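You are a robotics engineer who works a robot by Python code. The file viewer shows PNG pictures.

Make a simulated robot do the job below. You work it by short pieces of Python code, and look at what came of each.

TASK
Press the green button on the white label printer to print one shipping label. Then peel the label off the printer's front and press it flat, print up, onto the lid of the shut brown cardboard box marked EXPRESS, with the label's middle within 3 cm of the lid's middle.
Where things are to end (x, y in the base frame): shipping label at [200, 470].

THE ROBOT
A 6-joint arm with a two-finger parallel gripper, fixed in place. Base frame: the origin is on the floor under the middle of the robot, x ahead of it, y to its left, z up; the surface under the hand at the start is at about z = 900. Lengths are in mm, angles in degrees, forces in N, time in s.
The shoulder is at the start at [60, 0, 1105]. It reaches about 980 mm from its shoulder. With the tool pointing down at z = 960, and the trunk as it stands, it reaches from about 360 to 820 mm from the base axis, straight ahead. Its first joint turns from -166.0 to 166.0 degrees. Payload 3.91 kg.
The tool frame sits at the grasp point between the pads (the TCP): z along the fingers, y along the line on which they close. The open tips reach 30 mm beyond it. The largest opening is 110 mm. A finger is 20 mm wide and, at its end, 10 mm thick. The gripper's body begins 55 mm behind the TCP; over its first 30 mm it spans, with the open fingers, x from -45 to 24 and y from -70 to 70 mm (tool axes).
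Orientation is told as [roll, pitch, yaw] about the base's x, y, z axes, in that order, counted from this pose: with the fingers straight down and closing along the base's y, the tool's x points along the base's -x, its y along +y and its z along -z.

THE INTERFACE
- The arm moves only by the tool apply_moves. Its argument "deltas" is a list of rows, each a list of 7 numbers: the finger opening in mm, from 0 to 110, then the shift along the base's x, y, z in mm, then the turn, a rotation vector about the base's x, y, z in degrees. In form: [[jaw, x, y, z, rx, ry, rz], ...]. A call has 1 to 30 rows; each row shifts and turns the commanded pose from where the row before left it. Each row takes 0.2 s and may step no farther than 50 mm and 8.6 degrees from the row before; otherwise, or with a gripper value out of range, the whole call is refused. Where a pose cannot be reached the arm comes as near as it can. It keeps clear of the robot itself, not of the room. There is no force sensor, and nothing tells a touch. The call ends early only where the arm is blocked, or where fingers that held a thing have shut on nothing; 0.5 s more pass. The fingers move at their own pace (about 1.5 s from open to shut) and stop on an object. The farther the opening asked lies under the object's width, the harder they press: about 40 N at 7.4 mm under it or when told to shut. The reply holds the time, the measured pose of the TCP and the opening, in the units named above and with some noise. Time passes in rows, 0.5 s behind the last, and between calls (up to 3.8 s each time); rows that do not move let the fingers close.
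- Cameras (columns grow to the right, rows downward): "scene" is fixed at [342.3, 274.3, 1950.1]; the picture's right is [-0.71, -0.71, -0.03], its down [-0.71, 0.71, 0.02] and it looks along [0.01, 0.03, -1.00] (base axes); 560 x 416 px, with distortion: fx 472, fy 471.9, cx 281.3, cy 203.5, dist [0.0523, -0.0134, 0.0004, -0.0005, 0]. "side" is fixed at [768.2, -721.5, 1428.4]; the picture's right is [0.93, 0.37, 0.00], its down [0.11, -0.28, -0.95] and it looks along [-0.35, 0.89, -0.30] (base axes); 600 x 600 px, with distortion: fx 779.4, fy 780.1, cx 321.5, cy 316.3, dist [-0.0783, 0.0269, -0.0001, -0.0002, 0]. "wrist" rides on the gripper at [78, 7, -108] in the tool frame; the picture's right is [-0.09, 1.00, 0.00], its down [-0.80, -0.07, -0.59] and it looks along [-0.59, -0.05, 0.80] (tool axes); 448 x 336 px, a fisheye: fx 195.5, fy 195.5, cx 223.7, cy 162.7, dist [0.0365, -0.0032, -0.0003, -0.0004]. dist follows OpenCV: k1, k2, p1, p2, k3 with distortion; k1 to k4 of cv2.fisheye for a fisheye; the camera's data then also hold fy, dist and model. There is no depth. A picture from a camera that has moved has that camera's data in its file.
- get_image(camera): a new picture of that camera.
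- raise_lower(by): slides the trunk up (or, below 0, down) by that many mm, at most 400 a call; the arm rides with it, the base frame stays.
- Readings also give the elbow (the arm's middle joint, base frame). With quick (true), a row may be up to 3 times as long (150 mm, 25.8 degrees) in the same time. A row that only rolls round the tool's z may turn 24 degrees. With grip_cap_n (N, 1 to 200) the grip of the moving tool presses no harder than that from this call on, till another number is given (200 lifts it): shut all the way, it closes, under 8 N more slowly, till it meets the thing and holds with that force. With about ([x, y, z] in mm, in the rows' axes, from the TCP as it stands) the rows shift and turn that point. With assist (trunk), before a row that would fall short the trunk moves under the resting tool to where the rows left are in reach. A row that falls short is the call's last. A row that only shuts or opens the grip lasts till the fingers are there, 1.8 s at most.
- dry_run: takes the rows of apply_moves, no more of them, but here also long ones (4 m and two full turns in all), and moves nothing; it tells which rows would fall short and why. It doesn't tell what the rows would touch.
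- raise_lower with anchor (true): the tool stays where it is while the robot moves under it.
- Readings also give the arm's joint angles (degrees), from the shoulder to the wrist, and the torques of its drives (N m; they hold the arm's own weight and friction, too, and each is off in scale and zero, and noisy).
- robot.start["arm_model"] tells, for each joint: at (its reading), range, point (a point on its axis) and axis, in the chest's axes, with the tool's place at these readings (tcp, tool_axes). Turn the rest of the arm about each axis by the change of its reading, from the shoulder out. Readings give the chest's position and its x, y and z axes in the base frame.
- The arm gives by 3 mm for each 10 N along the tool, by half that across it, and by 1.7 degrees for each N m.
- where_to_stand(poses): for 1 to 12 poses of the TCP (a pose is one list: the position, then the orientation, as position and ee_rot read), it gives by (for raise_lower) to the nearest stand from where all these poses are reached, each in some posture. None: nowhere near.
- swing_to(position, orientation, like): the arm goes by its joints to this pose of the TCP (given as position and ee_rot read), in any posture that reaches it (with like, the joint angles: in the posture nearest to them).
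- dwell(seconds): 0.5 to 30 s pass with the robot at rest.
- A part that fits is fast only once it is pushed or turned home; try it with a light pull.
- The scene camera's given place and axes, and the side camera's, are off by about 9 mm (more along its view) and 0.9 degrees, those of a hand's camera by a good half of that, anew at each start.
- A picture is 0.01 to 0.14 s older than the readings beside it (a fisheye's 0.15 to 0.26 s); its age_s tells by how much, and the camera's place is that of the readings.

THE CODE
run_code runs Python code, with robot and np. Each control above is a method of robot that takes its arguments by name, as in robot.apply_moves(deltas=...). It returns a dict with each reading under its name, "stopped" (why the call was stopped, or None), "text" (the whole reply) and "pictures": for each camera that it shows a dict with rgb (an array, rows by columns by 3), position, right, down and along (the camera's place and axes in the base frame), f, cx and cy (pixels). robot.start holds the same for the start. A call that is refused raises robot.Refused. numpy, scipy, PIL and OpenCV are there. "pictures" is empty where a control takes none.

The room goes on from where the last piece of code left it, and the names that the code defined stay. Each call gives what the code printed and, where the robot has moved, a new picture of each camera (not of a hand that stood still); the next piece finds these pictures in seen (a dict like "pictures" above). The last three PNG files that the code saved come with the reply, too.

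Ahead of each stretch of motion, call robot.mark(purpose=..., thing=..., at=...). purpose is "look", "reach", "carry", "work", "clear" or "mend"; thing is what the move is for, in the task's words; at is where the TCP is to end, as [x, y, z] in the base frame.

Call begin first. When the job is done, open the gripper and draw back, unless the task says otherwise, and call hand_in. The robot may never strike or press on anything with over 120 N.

Request:
begin()

```text
The code runs in /workdir/runs/start0.
clock: 0.0
position: [436.1, 94.2, 1252.2]
ee_rot: [0.0, 0.1, -0.1]
opening: 109.9
joint angles: [-13.9, -2.5, 0.0, 105.9, 0.0, 76.6, 13.9]
joint torques: [-1.02, -9.37, -0.49, -8.91, -0.01, 0.01, -0.05]
elbow: [82.3, 7.3, 1506.0]
trunk travel left (down, up): [-530.0, 80.0]
chest position: [0.1, 1.4, 1104.9]
chest axes: [[1.0, 0.0002, -0.0001], [-0.0002, 1.0, 0.0], [0.0001, 0.0, 1.0]]
at 0 s; pictures: scene, wrist, side
```

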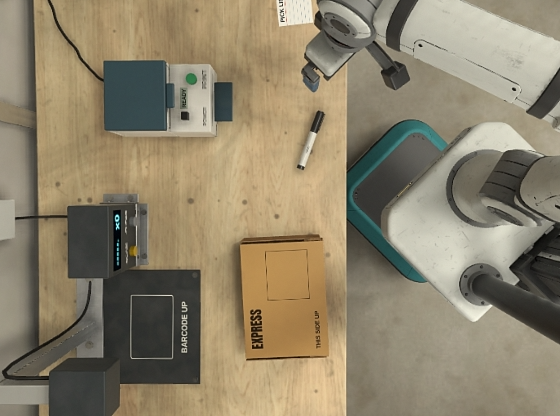

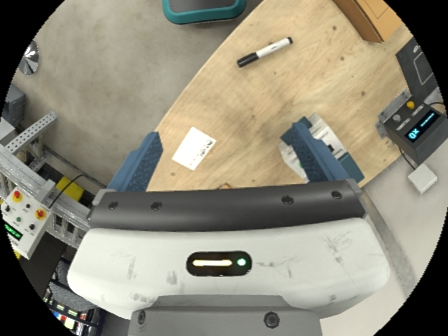

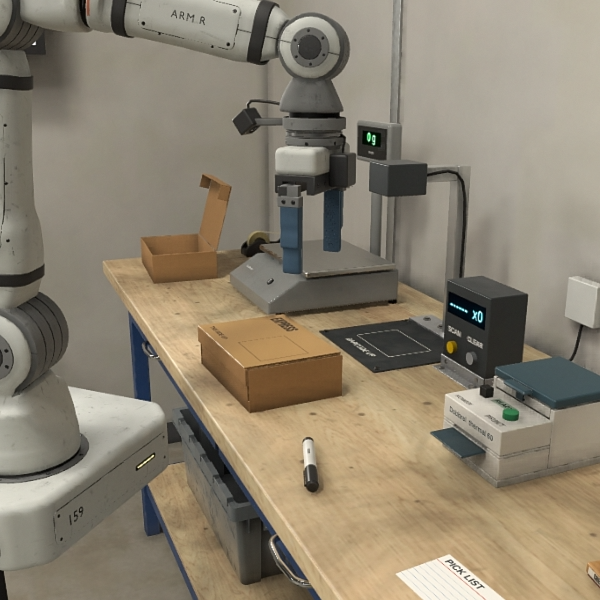

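```python
from PIL import Image
import cv2
print(robot.start.keys())
print(robot.start['arm_model'])
P=robot.start['pictures']
for k,v in P.items():
    print(k,{a:b for a,b in v.items() if a!='rgb'})
def save(img,name,box=None,s=3):
    im=Image.fromarray(np.asarray(img).astype(np.uint8))
    if box: im=im.crop(box)
    im=im.resize((im.width*s,im.height*s),Image.BICUBIC); im.save(name)
save(P['scene']['rgb'],'a.png',(90,40,250,160),7)
save(P['side']['rgb'],'b.png',(410,340,600,500),6)
save(P['scene']['rgb'],'c.png',None,2)
```

```text
dict_keys(['stopped', 'text', 'clock', 'position', 'ee_rot', 'opening', 'joint angles', 'joint torques', 'elbow', 'trunk travel left (down, up)', 'chest position', 'chest axes', 'pictures', 'arm_model'])
{'at': [-13.94, -2.52, 0.0, 105.9, 0.0, 76.62, 13.93], 'range': [[-164.0, 164.0], [-84.0, 118.0], [0.0, 0.0], [2.0, 147.0], [-164.0, 164.0], [-115.0, 115.0], [-172.0, 172.0]], 'point': [[59.9, 0.0, -159.8], [59.9, 0.0, 0.2], [54.8, -1.3, 120.0], [79.5, 4.8, 401.4], [199.8, 34.7, 410.8], [437.3, 93.7, 352.6], [437.4, 93.7, 282.6]], 'axis': [[0.0001, 0.0, -1.0], [-0.2409, 0.9705, 0.0], [0.0, 0.0, 0.0], [-0.2409, 0.9705, 0.0], [0.9442, 0.2344, -0.2314], [-0.2409, 0.9705, 0.0], [0.0001, 0.0, -1.0]], 'slides': [False, False, False, False, False, False, False], 'tcp': [437.4, 93.7, 147.6], 'tool_axes': [[-1.0, -0.0002, -0.0001], [-0.0002, 1.0, 0.0], [0.0001, 0.0, -1.0]]}
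scene {'position': array([ 342.3,  274.3, 1950.1]), 'right': array([-0.7066, -0.7069, -0.0303]), 'down': array([-0.7075,  0.7065,  0.0169]), 'along': array([ 0.0095,  0.0334, -0.9994]), 'f': 472.0, 'cx': 281.3, 'cy': 203.5, 'fy': 471.9, 'dist': array([ 0.0523, -0.0134,  0.0004, -0.0005,  0.    ]), 'model': 'radial', 'age_s': 0.067}
wrist {'position': array([ 360.6,  101.2, 1361.6]), 'right': array([ 0.0868,  0.9963, -0.0017]), 'down': array([ 0.8009, -0.0687,  0.5949]), 'along': array([ 0.5925, -0.053 , -0.8038]), 'f': 195.5, 'cx': 223.7, 'cy': 162.7, 'fy': 195.5, 'dist': array([ 0.0365, -0.0032, -0.0003, -0.0004]), 'model': 'fisheye', 'age_s': 0.236}
side {'position': array([ 768.2, -721.5, 1428.4]), 'right': array([0.9309, 0.3652, 0.    ]), 'down': array([ 0.1097, -0.2797, -0.9538]), 'along': array([-0.3484,  0.8879, -0.3005]), 'f': 779.4, 'cx': 321.5, 'cy': 316.3, 'fy': 780.1, 'dist': array([-0.0783,  0.0269, -0.0001, -0.0002,  0.    ]), 'model': 'radial', 'age_s': 0.082}
at 0 s; pictures: a.png, b.png, c.png
```

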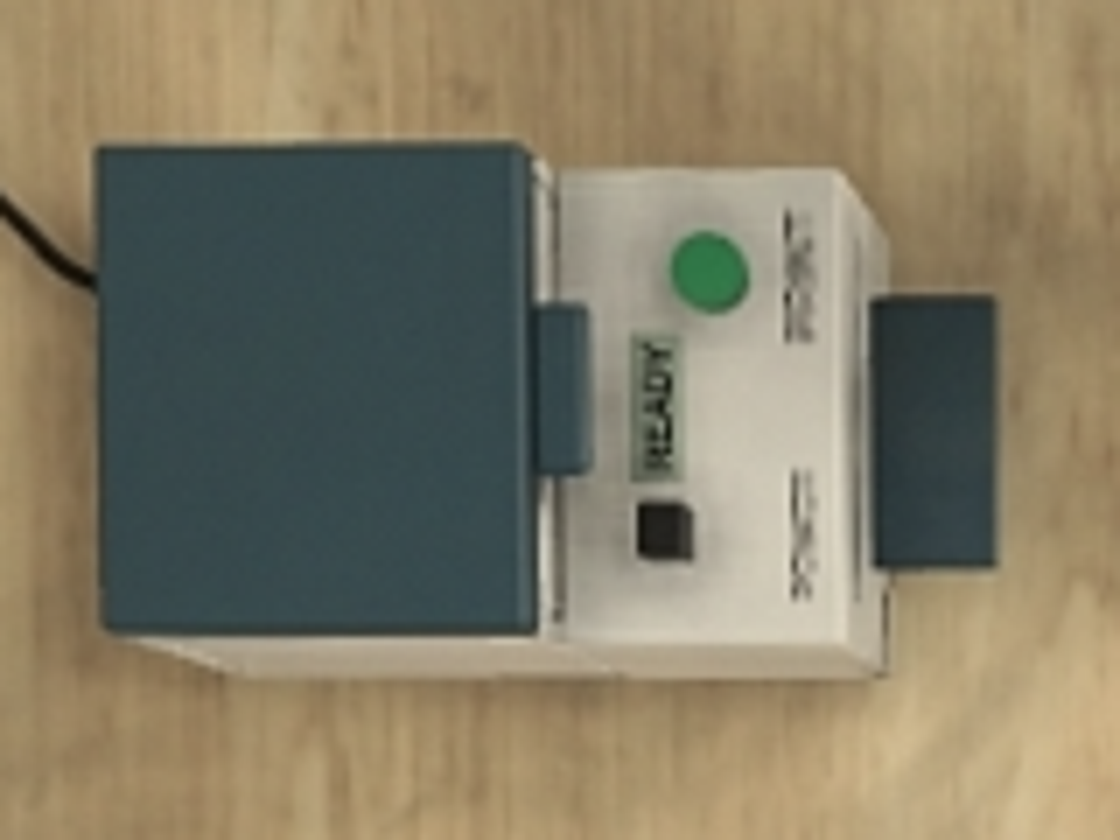

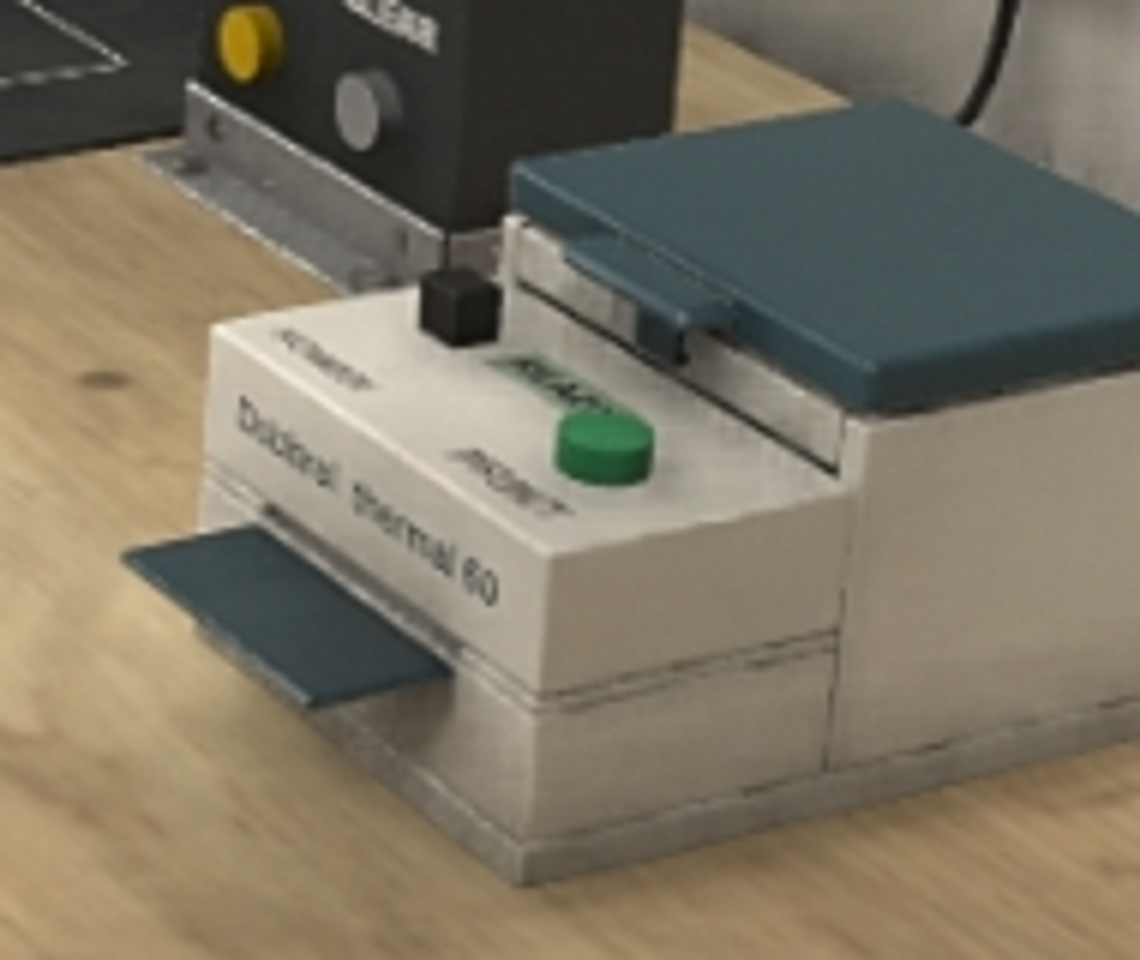

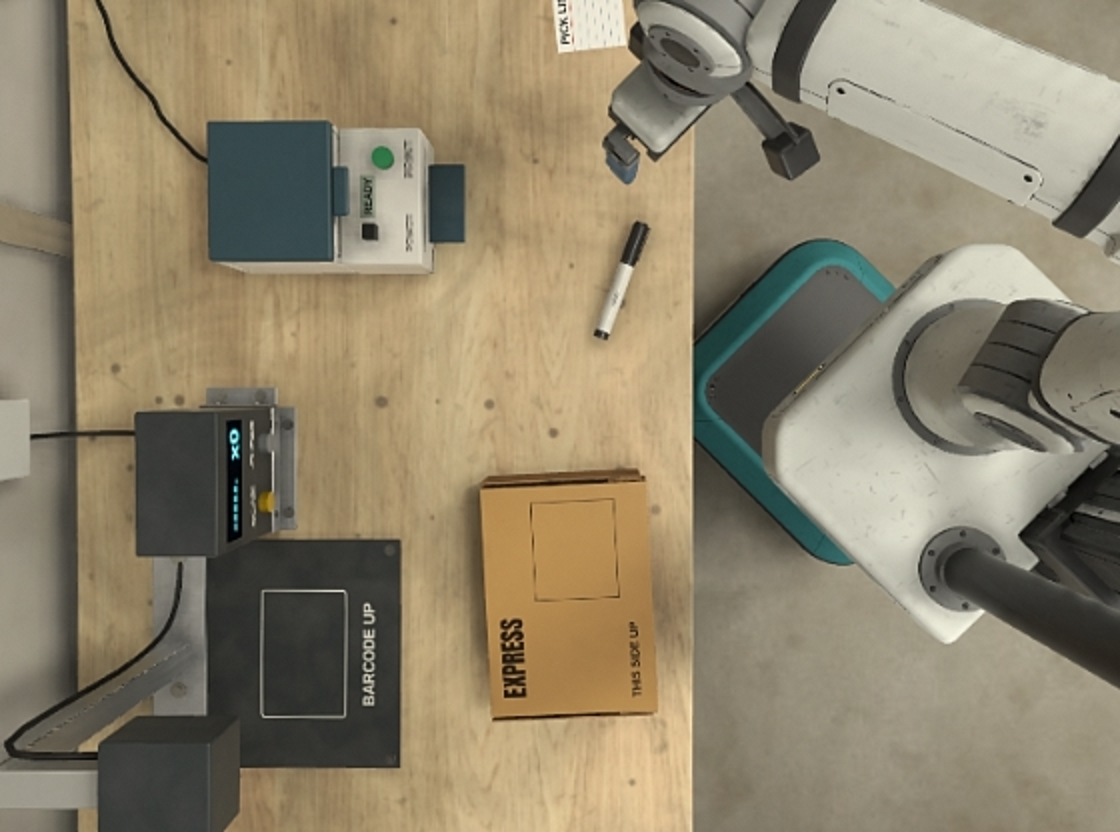

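```python
def K(c): return np.array([[c['f'],0,c['cx']],[0,c.get('fy',c['f']),c['cy']],[0,0,1.]])
def Rc(c):
    R=np.array([c['right'],c['down'],c['along']],float)
    U,_,V=np.linalg.svd(R); return U@V
def ray(c,uv):
    p=np.array([[uv]],float)
    if c['model']=='fisheye': n=cv2.fisheye.undistortPoints(p,K(c),np.array(c['dist'],float))[0,0]
    else: n=cv2.undistortPoints(p,K(c),np.array(c['dist'],float))[0,0]
    d=Rc(c).T@np.array([n[0],n[1],1]); return np.array(c['position'],float),d/np.linalg.norm(d)
def proj(c,X):
    X=np.atleast_2d(np.array(X,float)); Y=(X-c['position'])@Rc(c).T
    if c['model']=='fisheye': return cv2.fisheye.projectPoints(Y[:,None,:].copy(),np.zeros(3),np.zeros(3),K(c),np.array(c['dist'],float))[0][:,0]
    return cv2.projectPoints(Y,np.zeros(3),np.zeros(3),K(c),np.array(c['dist'],float))[0][:,0]
def atz(c,uv,z):
    o,d=ray(c,uv); return o+d*(z-o[2])/d[2]
def tri(obs):
    A=np.zeros((3,3));b=np.zeros(3);rs=[ray(c,uv) for c,uv in obs]
    for o,d in rs:
        M=np.eye(3)-np.outer(d,d);A+=M;b+=M@o
    X=np.linalg.solve(A,b)
    return X,[float(np.linalg.norm(np.cross(X-o,d))) for o,d in rs]
np.set_printoptions(precision=1,suppress=True)
def avg(cam,n=8):
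    ims=[robot.get_image(camera=cam) for _ in range(n)]
    c=dict(ims[0]['pictures'][cam]); c['rgb']=np.mean([i['pictures'][cam]['rgb'].astype(float) for i in ims],0); return c
S0=avg('scene');D0=avg('side');W0=avg('wrist')
def px(x,y,box,s): return (box[0]+(x+.5)/s-.5, box[1]+(y+.5)/s-.5)
ba=(90,40);bb=(410,340)
pts={'button':((708,271),(605,428)),'shelf outer R':((996,297),(311,706)),'shelf outer L':((996,567),(123,556)),
'deck front R':((836,171),(548,555)),'deck front L':((842,642),(212,328)),'lid front R':((520,146),(875,370)),'lid front L':((528,628),(512,166)),'lid back L':((104,628),(888,97)),'power':((662,528),(460,279))}
for k,(a,b) in pts.items():
    print(k,*tri([(S0,px(*a,ba,7)),(D0,px(*b,bb,6))]))
save(S0['rgb'],'a.png',(220,220,350,370),7)
save(D0['rgb'],'b.png',(180,300,360,420),6)
save(W0['rgb'],'c.png',None,3)
```

```text
button [657.4 256.6 996.5] [1.2675349121210762, 1.2675349121207964]
shelf outer R [606.2 199.5 945.9] [1.7120766651364732, 1.7120766651365984]
shelf outer L [549.4 257.2 946. ] [1.3814856910301798, 1.381485691030315]
deck front R [653.7 209.5 986.2] [2.032527893848901, 2.0325278938489406]
deck front L [557.6 305.1 985.9] [1.4184542122978692, 1.4184542122977]
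lid front R [ 713.5  269.6 1014. ] [1.3599313285290595, 1.359931328529182]
lid front L [ 617.3  364.4 1014.4] [1.1737264565324632, 1.1737264565325558]
lid back L [ 700.7  449.1 1014.7] [2.470081948200891, 2.470081948200896]
power [ 613.7  318.  1002. ] [1.270689542047129, 1.2706895420470838]
at 0 s; pictures: a.png, b.png, c.png
```

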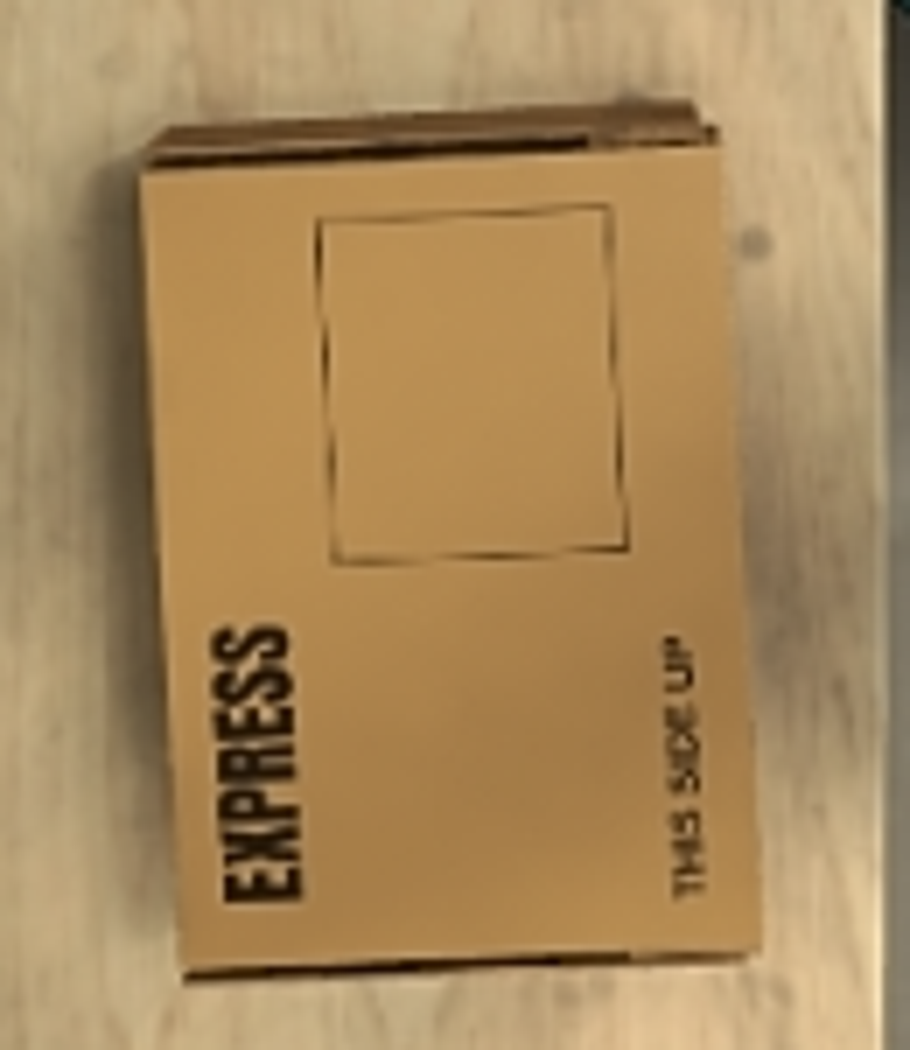

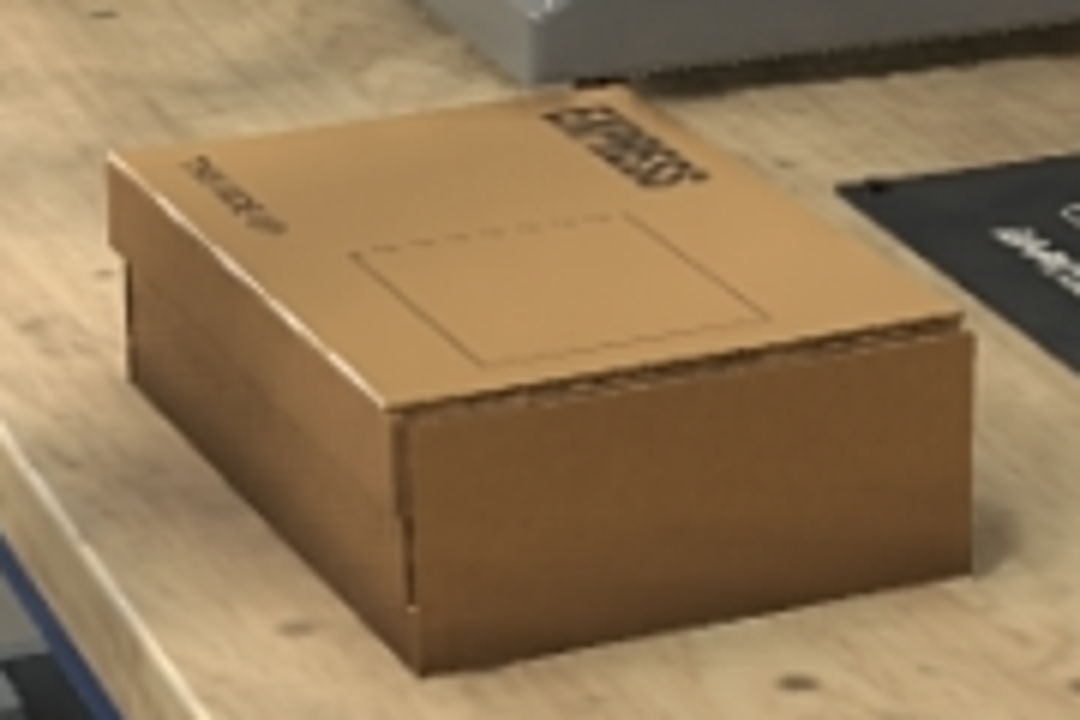

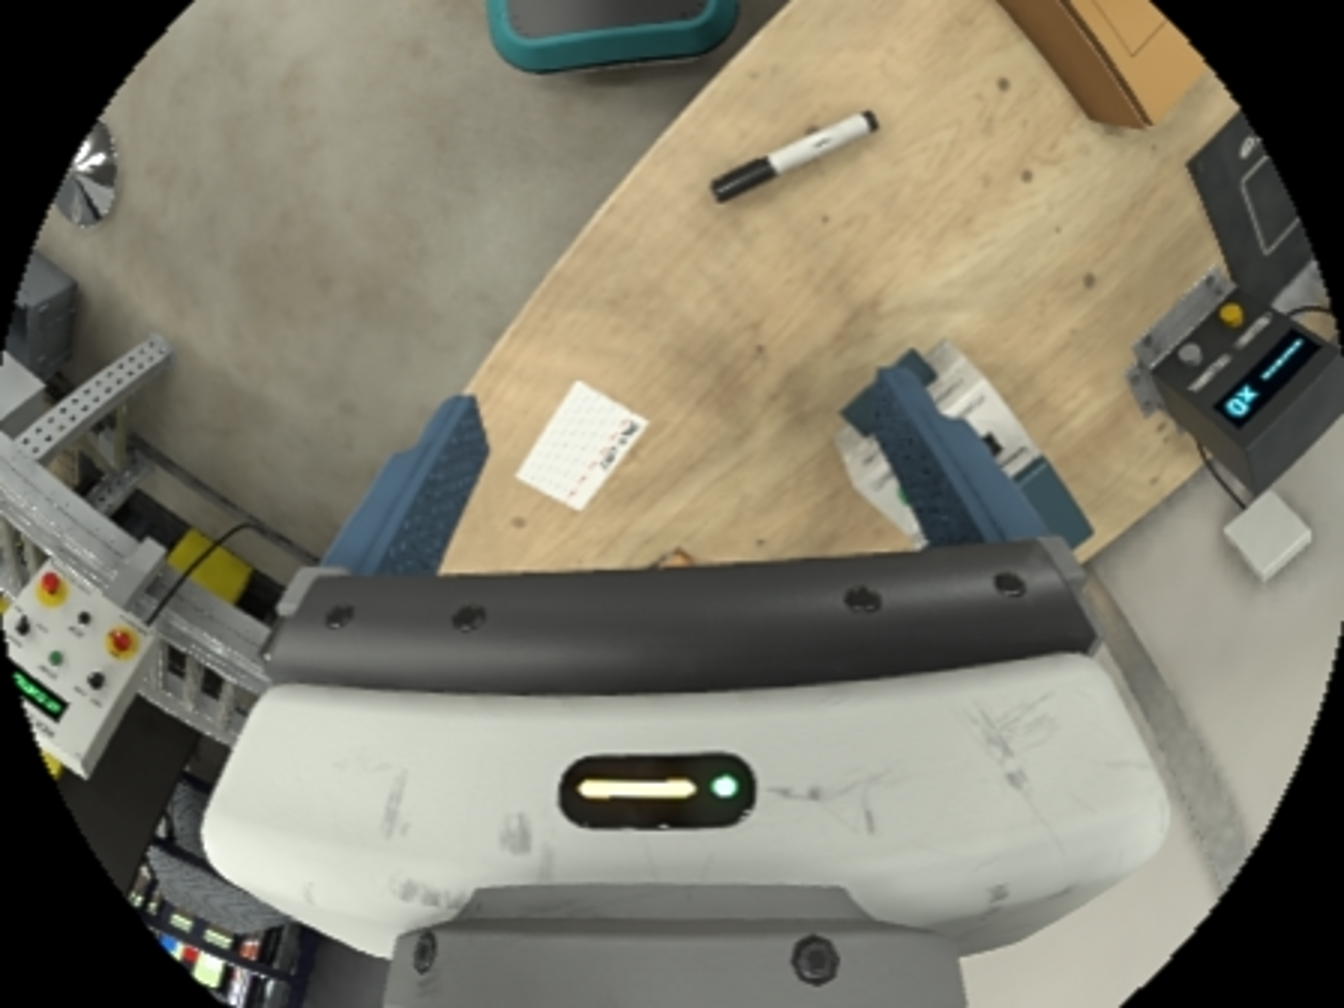

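```python
ba2=(220,220);bb2=(180,300)
pts2={'lid FR':((721,148),(388,407)),'lid BR':((141,173),(960,314)),'lid BL':((183,970),(622,85)),'lid FL':((762,946),(108,152)),
'sq1':((608,206),(481,366)),'sq2':((318,219),(770,317)),'sq3':((335,562),(626,214)),'sq4':((627,548),(352,254))}
for k,(a,b) in pts2.items():
    print(k,*tri([(S0,px(*a,ba2,7)),(D0,px(*b,bb2,6))]))
save(S0['rgb'],'a.png',(0,0,420,300),3)
save(D0['rgb'],'b.png',(200,300,600,600),3)
save(D0['rgb'],'c.png',(220,80,380,290),5)
```

```text
lid FR [237.3 300.4 983.3] [0.6747379932649075, 0.6747379932649606]
lid BR [351.5 426.2 981.8] [1.1699902655328016, 1.1699902655326977]
lid BL [178.  582.7 983.2] [0.4456382885784158, 0.4456382885783739]
lid FL [ 64.2 455.8 985.4] [1.4145569354735164, 1.4145569354735759]
sq1 [248.1 335.5 983.9] [1.238497088012407, 1.238497088012335]
sq2 [305.5 398.6 984.1] [0.8893662645921029, 0.8893662645920183]
sq3 [231.2 466.5 983.2] [0.4000400707412288, 0.400040070741258]
sq4 [174.1 402.5 984.3] [0.5612158832162144, 0.5612158832160785]
at 0 s; pictures: a.png, b.png, c.png
```

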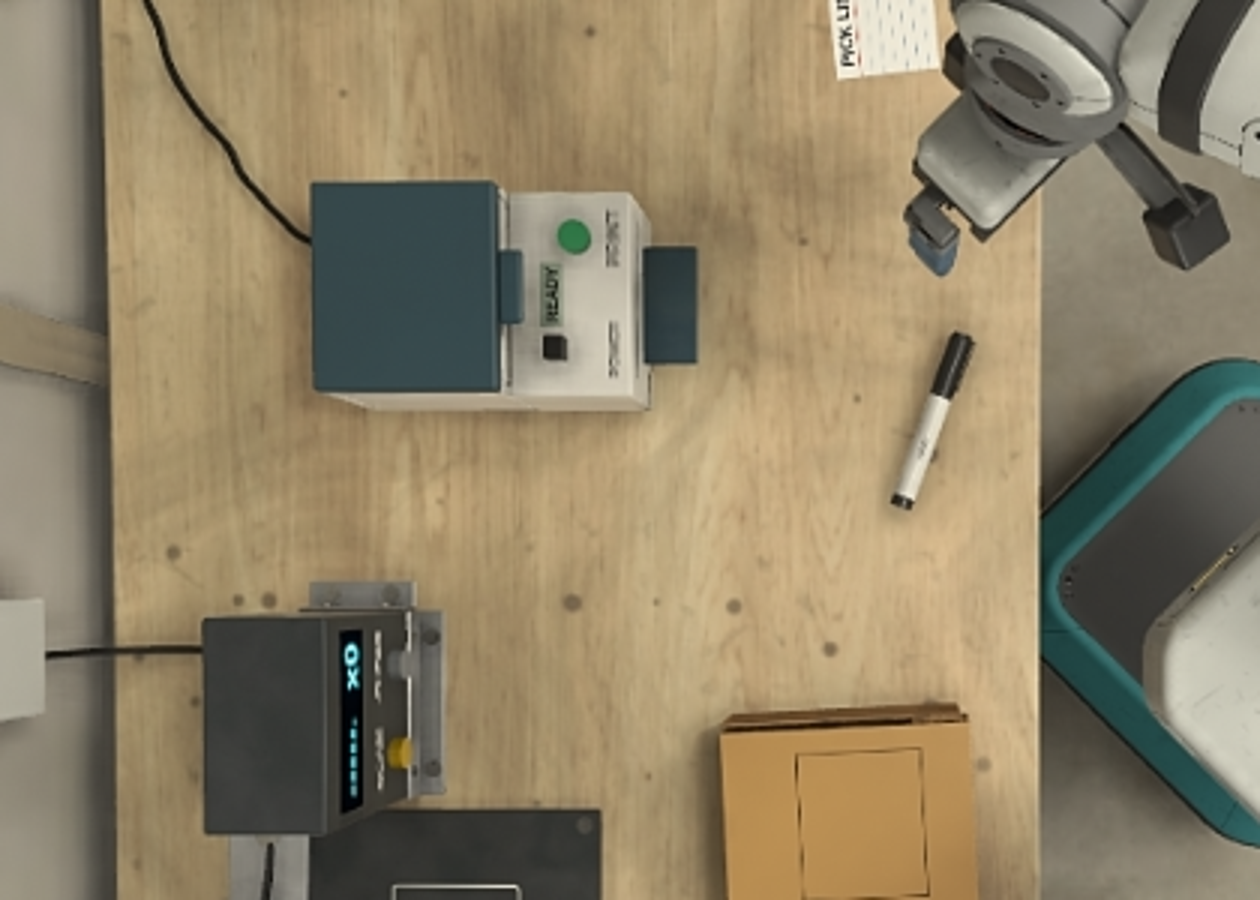

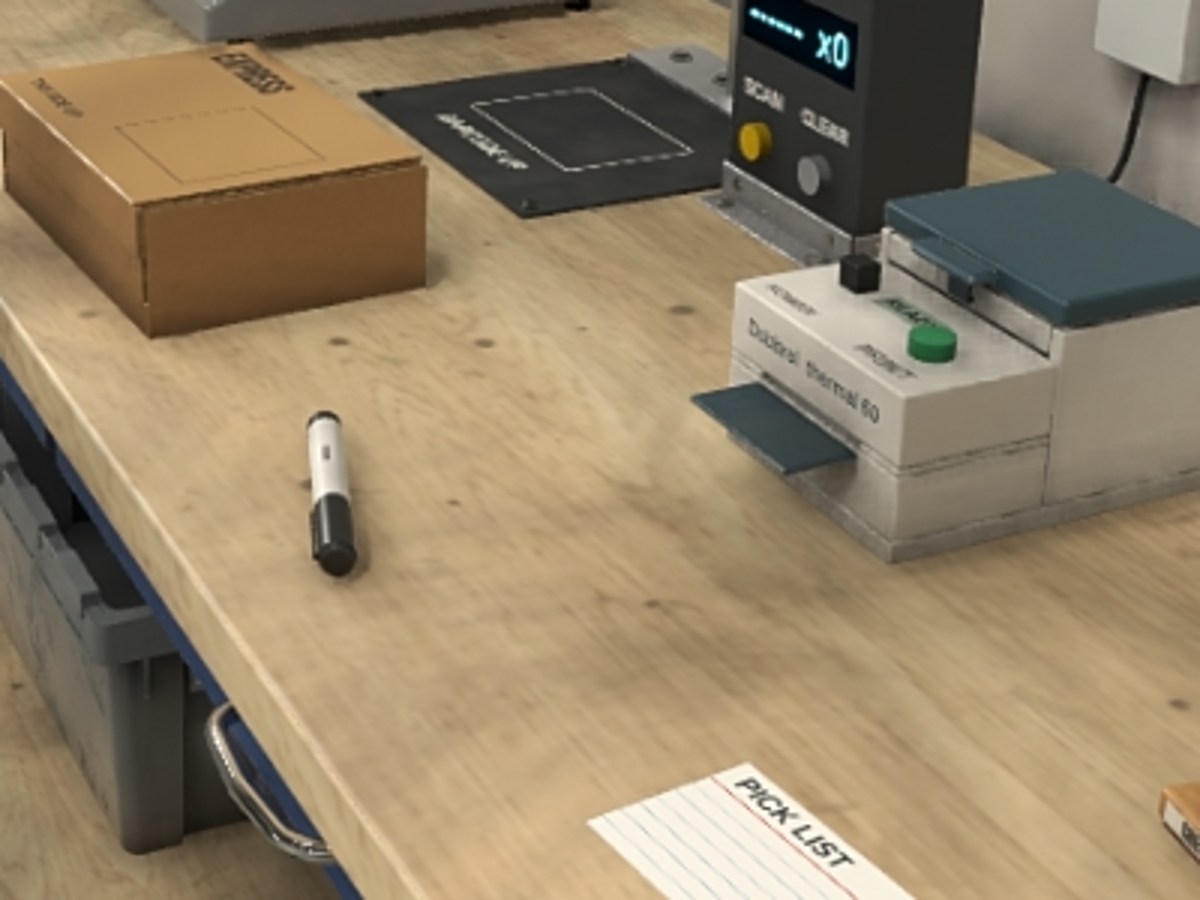

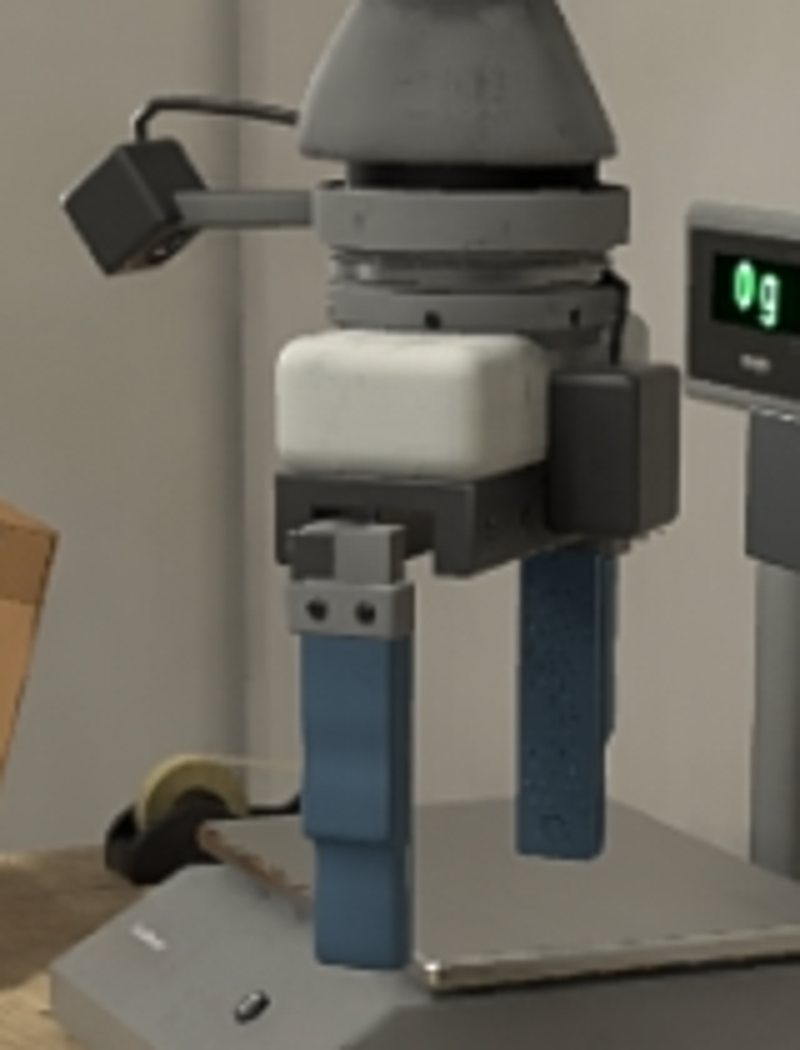

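```python
from scipy.spatial.transform import Rotation as Rot
from scipy.optimize import least_squares
R0=np.diag([-1.,1,-1])
def toolR(e): return Rot.from_euler('xyz',e,degrees=True).as_matrix()@R0
st=robot.start
pose0=(np.array(st['position']),toolR(st['ee_rot']))
print(W0['position'],pose0[1].T@(W0['position']-pose0[0]))
OBS=[] # (name, camkind, cam, uv)
def add(n,kind,c,uv,sig=0.5): OBS.append((n,kind,c,np.array(uv,float),sig))
T={'k1':((572,602),(681,309),(1089,281)),'k2':((734,606),(484,343),(1026,176)),'k3':((830,649),(338,342),(1003,84)),
'k4':((857,398),(454,502),(825,218)),'k5':((803,241),(652,603),(760,349)),'k6':((590,32),(1179,704),(761,542)),'k7':((656,602),(582,328),(1058,229)),
'k8':((983,764),(88,314),None),'plA':((838,79),(748,763),(649,421)),'plB':((940,68),(588,823),(579,381))}
for n,(a,b,c) in T.items():
    add(n,'scene',S0,px(*a,(0,0),3));add(n,'side',D0,px(*b,(200,300),3))
    if c: add(n,'wrist',W0,px(*c,(0,0),3))
for k,(a,b) in pts.items(): add(k,'scene',S0,px(*a,ba,7));add(k,'side',D0,px(*b,bb,6))
for k,(a,b) in pts2.items(): add(k,'scene',S0,px(*a,ba2,7));add(k,'side',D0,px(*b,bb2,6))
for k,c in {'shelf outer R':(839,413),'shelf outer L':(914,348),'deck front L':(947,339),'lid BR':(1152,124)}.items(): add(k,'wrist',W0,px(*c,(0,0),3),0.7)
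FIX={}
def fixpt(n,pose,loc): FIX[n]=pose[0]+pose[1]@np.array(loc,float)
for n,loc,uv in [('f1',(10,-65,30),(316,963)),('f2',(-10,-65,30),(396,968)),('f3',(10,55,30),(517,854)),('f4',(-10,55,30),(593,859))]:
    fixpt(n,pose0,loc); add(n,'side',D0,px(*uv,(220,80),5),0.8)
    print(n,proj(D0,FIX[n]),px(*uv,(220,80),5))
PLANES={'table':list(T),'lid':list(pts2),'shelf':['shelf outer R','shelf outer L'],'deck':['deck front R','deck front L'],'plid':['lid front R','lid front L','lid back L']}
def corr(c,kind,x):
    i={'scene':0,'side':6,'wrist':12}[kind]; d=x[i:i+6]
    R=Rc(c); c2=dict(c); c2['position']=np.array(c['position'])+R.T@d[:3]
    R2=Rot.from_rotvec(np.radians(d[3:])).as_matrix()@R
    c2['right'],c2['down'],c2['along']=R2; return c2
def BA(verbose=True,tz=2.):
    names=sorted({o[0] for o in OBS}-set(FIX))
    X0=[tri([(o[2],o[3]) for o in OBS if o[0]==n])[0] for n in names]
    x0=np.r_[np.zeros(18),np.ravel(X0)]
    groups={}
    for o in OBS: groups.setdefault(id(o[2]),[]).append(o)
    def res(x,show=False):
        X=dict(zip(names,x[18:].reshape(-1,3)));X.update(FIX);r=[]
        for g in groups.values():
            c=corr(g[0][2],g[0][1],x); e=proj(c,[X[o[0]] for o in g])-[o[3] for o in g]
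            if show:
                for o,ee in zip(g,e):
                    if np.linalg.norm(ee)>1.0: print('res',o[0],o[1],ee)
            r+=list((e/np.array([o[4] for o in g])[:,None]).ravel())
        r+=list(x[:18]/np.array([7,7,12,.7,.7,.7]*2+[3.5,3.5,5,.4,.4,.4]))
        for k,l in PLANES.items():
            z=np.array([X[n][2] for n in l]); r+=list((z-z.mean())/(1.0 if k=='lid' else .4))
            if k=='table': r.append((z.mean()-900)/tz)
        return np.array(r)
    s=least_squares(res,x0); res(s.x,verbose)
    X=dict(zip(names,s.x[18:].reshape(-1,3)))
    if verbose:
        print('cost',s.cost,np.round(s.x[:18],2).tolist())
        for n in names: print(n,X[n])
    return s.x[:18],X
CX,X=BA()
print(np.mean([X[n] for n in ['lid FR','lid BR','lid BL','lid FL']],0))
```

```text
[ 360.6  101.2 1361.6] [  75.7    6.9 -109.3]
f1 [[280.7 269.5]] (282.8, 272.2)
f2 [[297.6 271.2]] (298.8, 273.2)
f3 [[321.2 247.3]] (323.0, 250.4)
f4 [[336.5 248.6]] (338.2, 251.4)
res deck front L scene [ 2.4 -0.7]
res deck front L side [-2.1  1.9]
res k1 wrist [-0.7 -0.8]
res shelf outer R wrist [-0.7 -1.1]
res shelf outer L wrist [-1.2 -0.9]
res deck front L wrist [ 9.7 10.9]
res lid BR wrist [-1.2 -0.3]
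cost 282.55943265582073 [0.04, 10.45, -8.01, 0.48, 0.29, -0.13, -3.25, -2.0, 4.04, -0.08, -0.1, 0.35, -0.2, 4.56, -7.86, -0.14, 0.32, 0.53]
button [652.2 272.5 994.4]
deck front L [549.3 317.4 981.9]
deck front R [648.3 225.7 982.5]
k1 [492.3 467.2 901.3]
k2 [404.  383.3 901.2]
k3 [330.1 355.5 901.1]
k4 [447.9 208.5 901.1]
k5 [558.  154.3 901.2]
k6 [777.4 156.  901.1]
k7 [447.5 422.5 901.2]
k8 [188.7 334.7 901.2]
lid BL [166.9 604.6 979.4]
lid BR [342.9 445.3 979.2]
lid FL [ 50.9 476.4 980. ]
lid FR [227.2 317.7 979.3]
lid back L [ 696.1  467.  1013.3]
lid front L [ 611.9  381.2 1013.1]
lid front R [ 708.9  285.  1013. ]
plA [622.9  52.6 901.2]
plB [575.8  -5.7 901. ]
power [ 608.1  334.5 1000.1]
shelf outer L [543.3 274.4 942.7]
shelf outer R [600.7 215.6 942.7]
sq1 [237.9 353.4 979.7]
sq2 [296.2 417.4 980.1]
sq3 [221.  486.4 979.5]
sq4 [162.9 421.7 979.7]
[197.  461.  979.5]
at 0 s; pictures: none, as the robot has not moved
```

```python
OBS[:]=[o for o in OBS if not(o[0]=='deck front L' and o[1]=='wrist')]
CX,X=BA()
print(np.mean([X[n] for n in ['lid FR','lid BR','lid BL','lid FL']],0))
save(W0['rgb'],'a.png',(110,110,190,200),10)
save(W0['rgb'],'b.png',(270,100,360,190),10)
save(S0['rgb'],'c.png',(290,40,350,100),14)
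Wc=corr(W0,'wrist',CX);Sc=corr(S0,'scene',CX)
for loc in [(10,-55,30),(10,-65,30),(-10,-55,30),(10,55,30),(10,65,30),(-10,55,30),(-10,65,30)]:
    p=pose0[0]+pose0[1]@np.array(loc); print(loc,proj(Wc,p),proj(W0,p),proj(Sc,p))
```

```text
cost 11.075712195893152 [-3.99, 8.31, -6.82, 0.53, 0.1, -0.03, -4.28, -3.98, 2.58, 0.05, -0.18, 0.45, -2.6, 0.33, -1.84, 0.05, 0.07, 0.46]
button [653.3 272.7 994.4]
deck front L [552.5 321.5 983.5]
deck front R [649.3 225.3 983.5]
k1 [493.4 466.1 900.6]
k2 [405.2 381.9 900.5]
k3 [331.6 353.8 900.5]
k4 [448.9 207.7 900.6]
k5 [558.9 154.2 900.6]
k6 [778.5 156.6 900.5]
k7 [448.7 421.2 900.5]
k8 [190.  333.8 900.6]
lid BL [168.1 603.8 978.4]
lid BR [344.1 444.2 978.3]
lid FL [ 52.2 475.5 978.9]
lid FR [228.5 317.  978.5]
lid back L [ 697.1  466.9 1013.2]
lid front L [ 612.9  381.1 1013.1]
lid front R [ 709.9  285.4 1013. ]
plA [623.7  53.  900.6]
plB [576.6  -5.3 900.4]
power [ 609.2  334.5 1000. ]
shelf outer L [544.2 273.9 942.4]
shelf outer R [601.6 215.5 942.4]
sq1 [239.2 352.7 978.9]
sq2 [297.4 416.9 979.3]
sq3 [222.3 485.7 978.6]
sq4 [164.2 420.9 978.8]
[198.2 460.1 978.5]
(10, -55, 30) [[160.1 129.9]] [[155.9 130.8]] [[369.3  37.8]]
(10, -65, 30) [[149.2 131.1]] [[145.1 132.1]] [[374.1  33. ]]
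(-10, -55, 30) [[165.6 150. ]] [[161.9 150.9]] [[360.1  28.5]]
(10, 55, 30) [[293.9 121.1]] [[291.1 120.5]] [[317.9  89.9]]
(10, 65, 30) [[305.2 120.8]] [[302.7 120.1]] [[313.3  94.6]]
(-10, 55, 30) [[291.4 142.1]] [[288.9 141.9]] [[308.7  80.7]]
(-10, 65, 30) [[302.2 141.7]] [[299.9 141.3]] [[304.1  85.4]]
at 0 s; pictures: a.png, b.png, c.png
```

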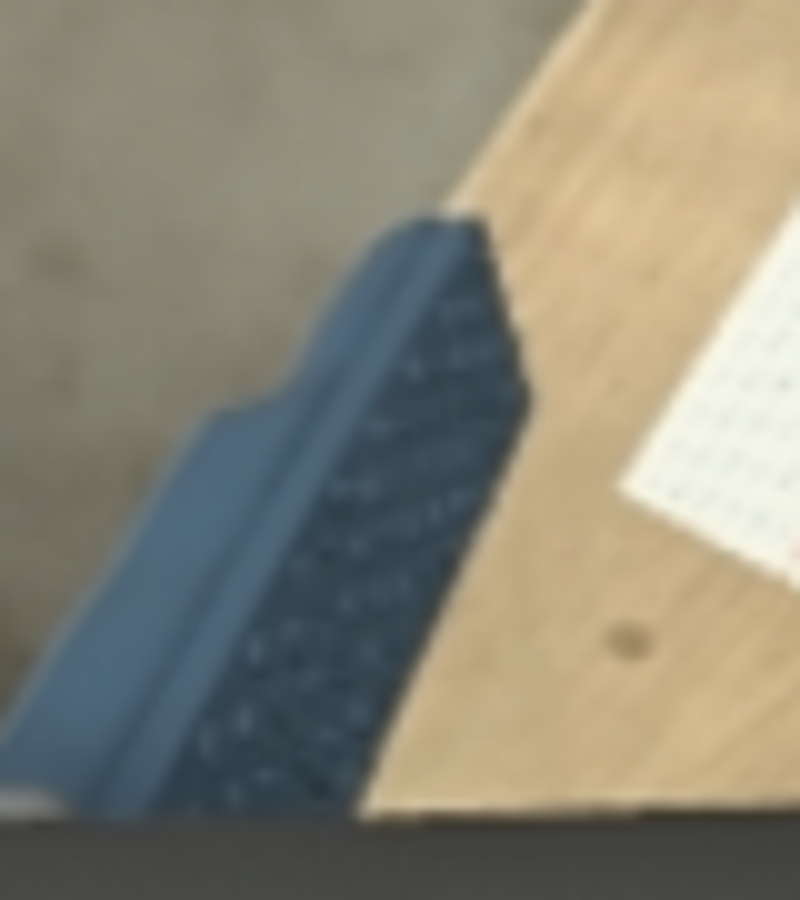

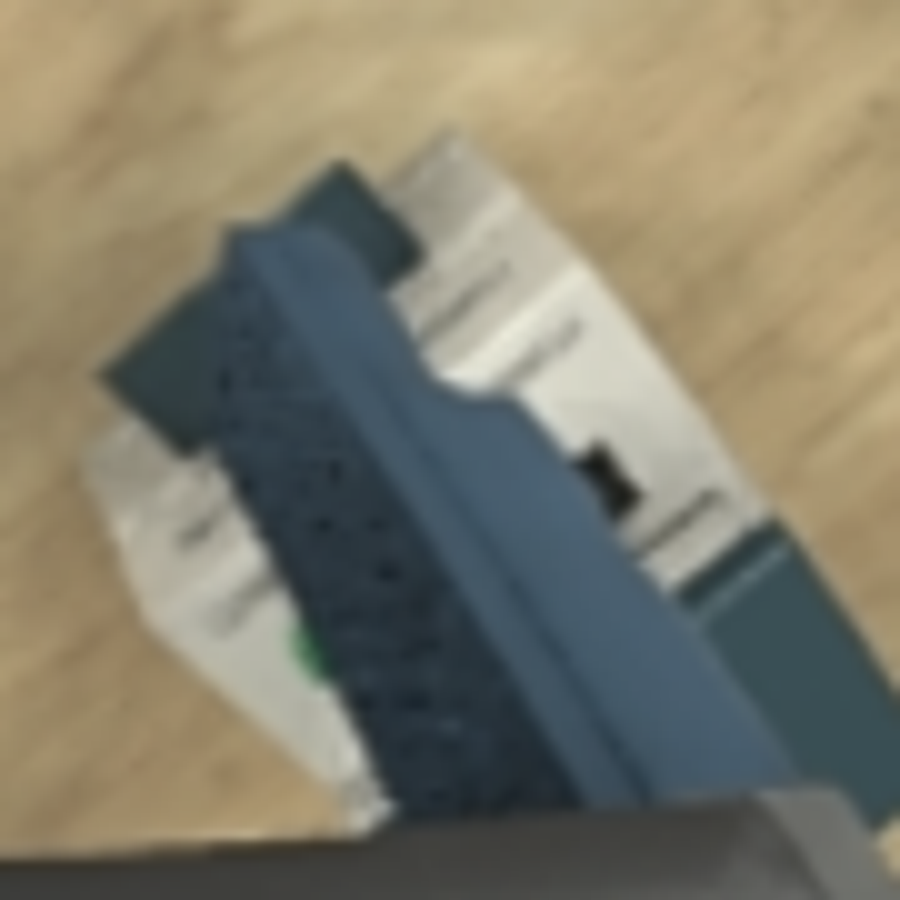

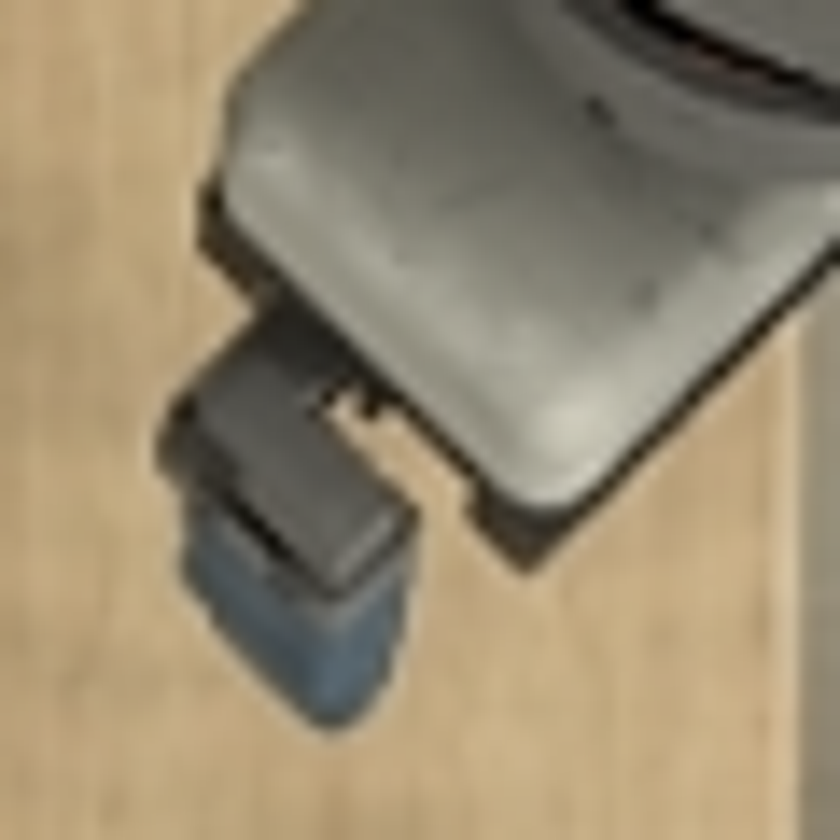

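```python
for n,loc,uv in [('w1',(9.5,-55,30),(158.0,131.2)),('w2',(-9.5,-55,30),(162.9,149.9)),('w3',(9.5,55,30),(292.5,122.4))]:
    fixpt(n,pose0,loc); add(n,'wrist',W0,uv,0.8)
CX,X=BA(False); print(X['button'],CX)
cmd={'p':pose0[0].copy(),'R':toolR([0,0,0]),'j':110.}
def rows_to(wps,step=35.,rstep=7.,ease=True,start=None):
    # wps: list of (p,R,jaw); flowing polyline with eased ends
    s=start or cmd; ps=[s['p']]+[np.array(w[0],float) for w in wps]; Rs=[s['R']]+[w[1] for w in wps]
    rv=[Rot.from_matrix(Rs[i+1]@Rs[i].T).as_rotvec() for i in range(len(wps))]
    L=np.array([max(np.linalg.norm(ps[i+1]-ps[i])/step,np.degrees(np.linalg.norm(rv[i]))/rstep,1e-3) for i in range(len(wps))]); C=np.r_[0,np.cumsum(L)]
    n=int(np.ceil(C[-1]))
    w=np.ones(n)
    if ease and n>=3: w=np.r_[.5,np.ones(n-1),.5]
    ts=np.cumsum(w)/w.sum()*C[-1]; rows=[];pp,Rp=ps[0],Rs[0]
    for t in ts:
        i=min(np.searchsorted(C,t-1e-9)-1,len(wps)-1); f=(t-C[i])/L[i]
        p=ps[i]+f*(ps[i+1]-ps[i]); R=Rot.from_rotvec(f*rv[i]).as_matrix()@Rs[i]
        rows.append([float(wps[i][2])]+(p-pp).tolist()+np.degrees(Rot.from_matrix(R@Rp.T).as_rotvec()).tolist()); pp,Rp=p,R
    return rows
def go(wps,step=35.,rstep=7.,ease=True,**kw):
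    global last
    rows=rows_to(wps,step,rstep,ease); last=robot.apply_moves(deltas=rows,**kw)
    cmd.update(p=np.array(wps[-1][0],float),R=wps[-1][1],j=wps[-1][2]); print('cmd',cmd['p'],len(rows),'rows'); print(last['text']); return last
B=X['button']; Rb=toolR([0,0,45])
wp=[(B+[-8,-8,95],Rb,0),(B+[0,0,52],Rb,0)]
print(robot.dry_run(deltas=rows_to(wp))['text'])
robot.mark(purpose='reach',thing='green button on the label printer',at=(B+[0,0,52]).tolist())
go(wp)
```

```text
[652.4 274.3 994.3] [-4.   8.6 -5.1  0.6  0.1  0.  -4.1 -4.4  5.6  0.1 -0.2  0.5 -1.1 -0.2
 -0.8  0.  -0.   0.5]
every row is in reach
cmd [ 652.4  274.3 1046.3] 12 rows
clock: 2.9
position: [655.1, 273.8, 1045.2]
ee_rot: [-0.2, -0.1, 45.1]
opening: 0.1
joint angles: [-24.8, 43.4, 0.0, 71.0, -0.2, 65.4, -20.2]
joint torques: [-1.02, -25.27, -0.57, -8.84, -0.06, -0.02, -0.07]
elbow: [336.3, 128.7, 1370.4]
joints allow a turn about the tool's z of: [190.0, -150.0]
trunk travel left (down, up): [-530.0, 80.0]
chest position: [0.2, 1.4, 1104.9]
chest axes: [[1.0, 0.0002, -0.0002], [-0.0002, 1.0, 0.0], [0.0002, 0.0, 1.0]]
at 3 s; pictures: scene, wrist, side
```

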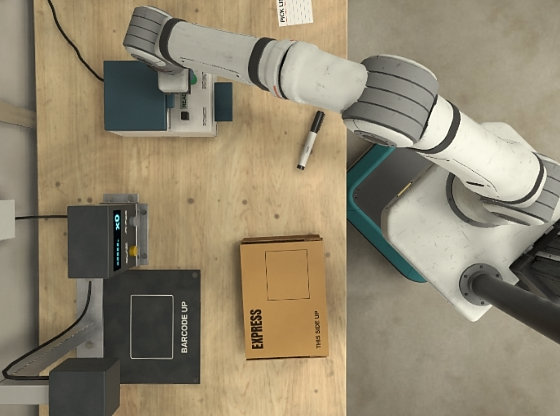

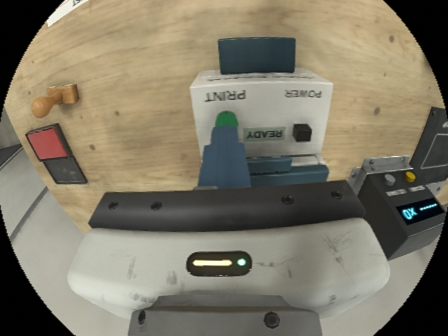

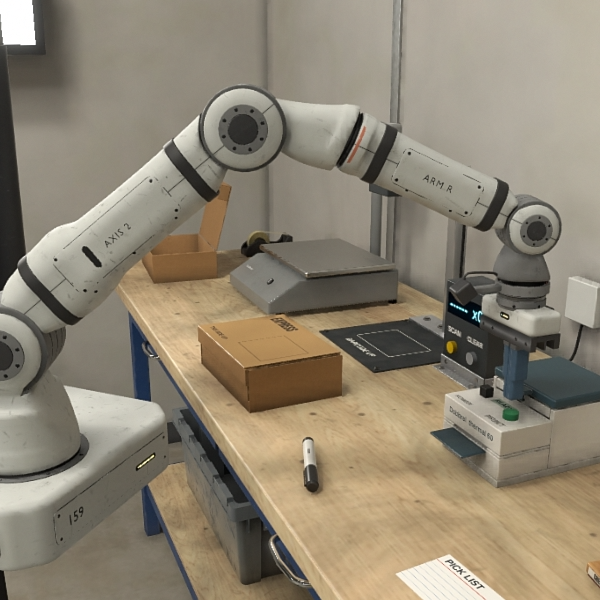

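```python
r=robot.get_image(camera='wrist'); print(r.keys(), r['text'])
def avg(cam,n=8):
    ims=[robot.get_image(camera=cam) for _ in range(n)]
    c=dict(ims[0]['pictures'][cam])
    for k in ['rgb','position','right','down','along']: c[k]=np.mean([np.array(i['pictures'][cam][k],float) for i in ims],0)
    if 'position' in ims[0]:
        c['pose']=(np.mean([i['position'] for i in ims],0),Rot.from_matrix([toolR(i['ee_rot']) for i in ims]).mean().as_matrix())
    return c
W1=avg('wrist');D1=avg('side');print(W1['position'],W1.get('pose'))
save(W1['rgb'],'a.png',(170,20,350,200),6)
save(D1['rgb'],'b.png',(460,340,560,440),10)
print(proj(corr(W1,'wrist',CX),[X[k] for k in ['button','shelf outer R','shelf outer L','deck front R','deck front L']]))
```

```text
dict_keys(['stopped', 'text', 'taken', 'pictures']) taken
[ 594.7  223.8 1154.7] None
[[227.5 125.7]
 [217.6  37.4]
 [296.6  36.8]
 [190.   86.9]
 [335.7  82.5]]
at 3 s; pictures: a.png, b.png
```

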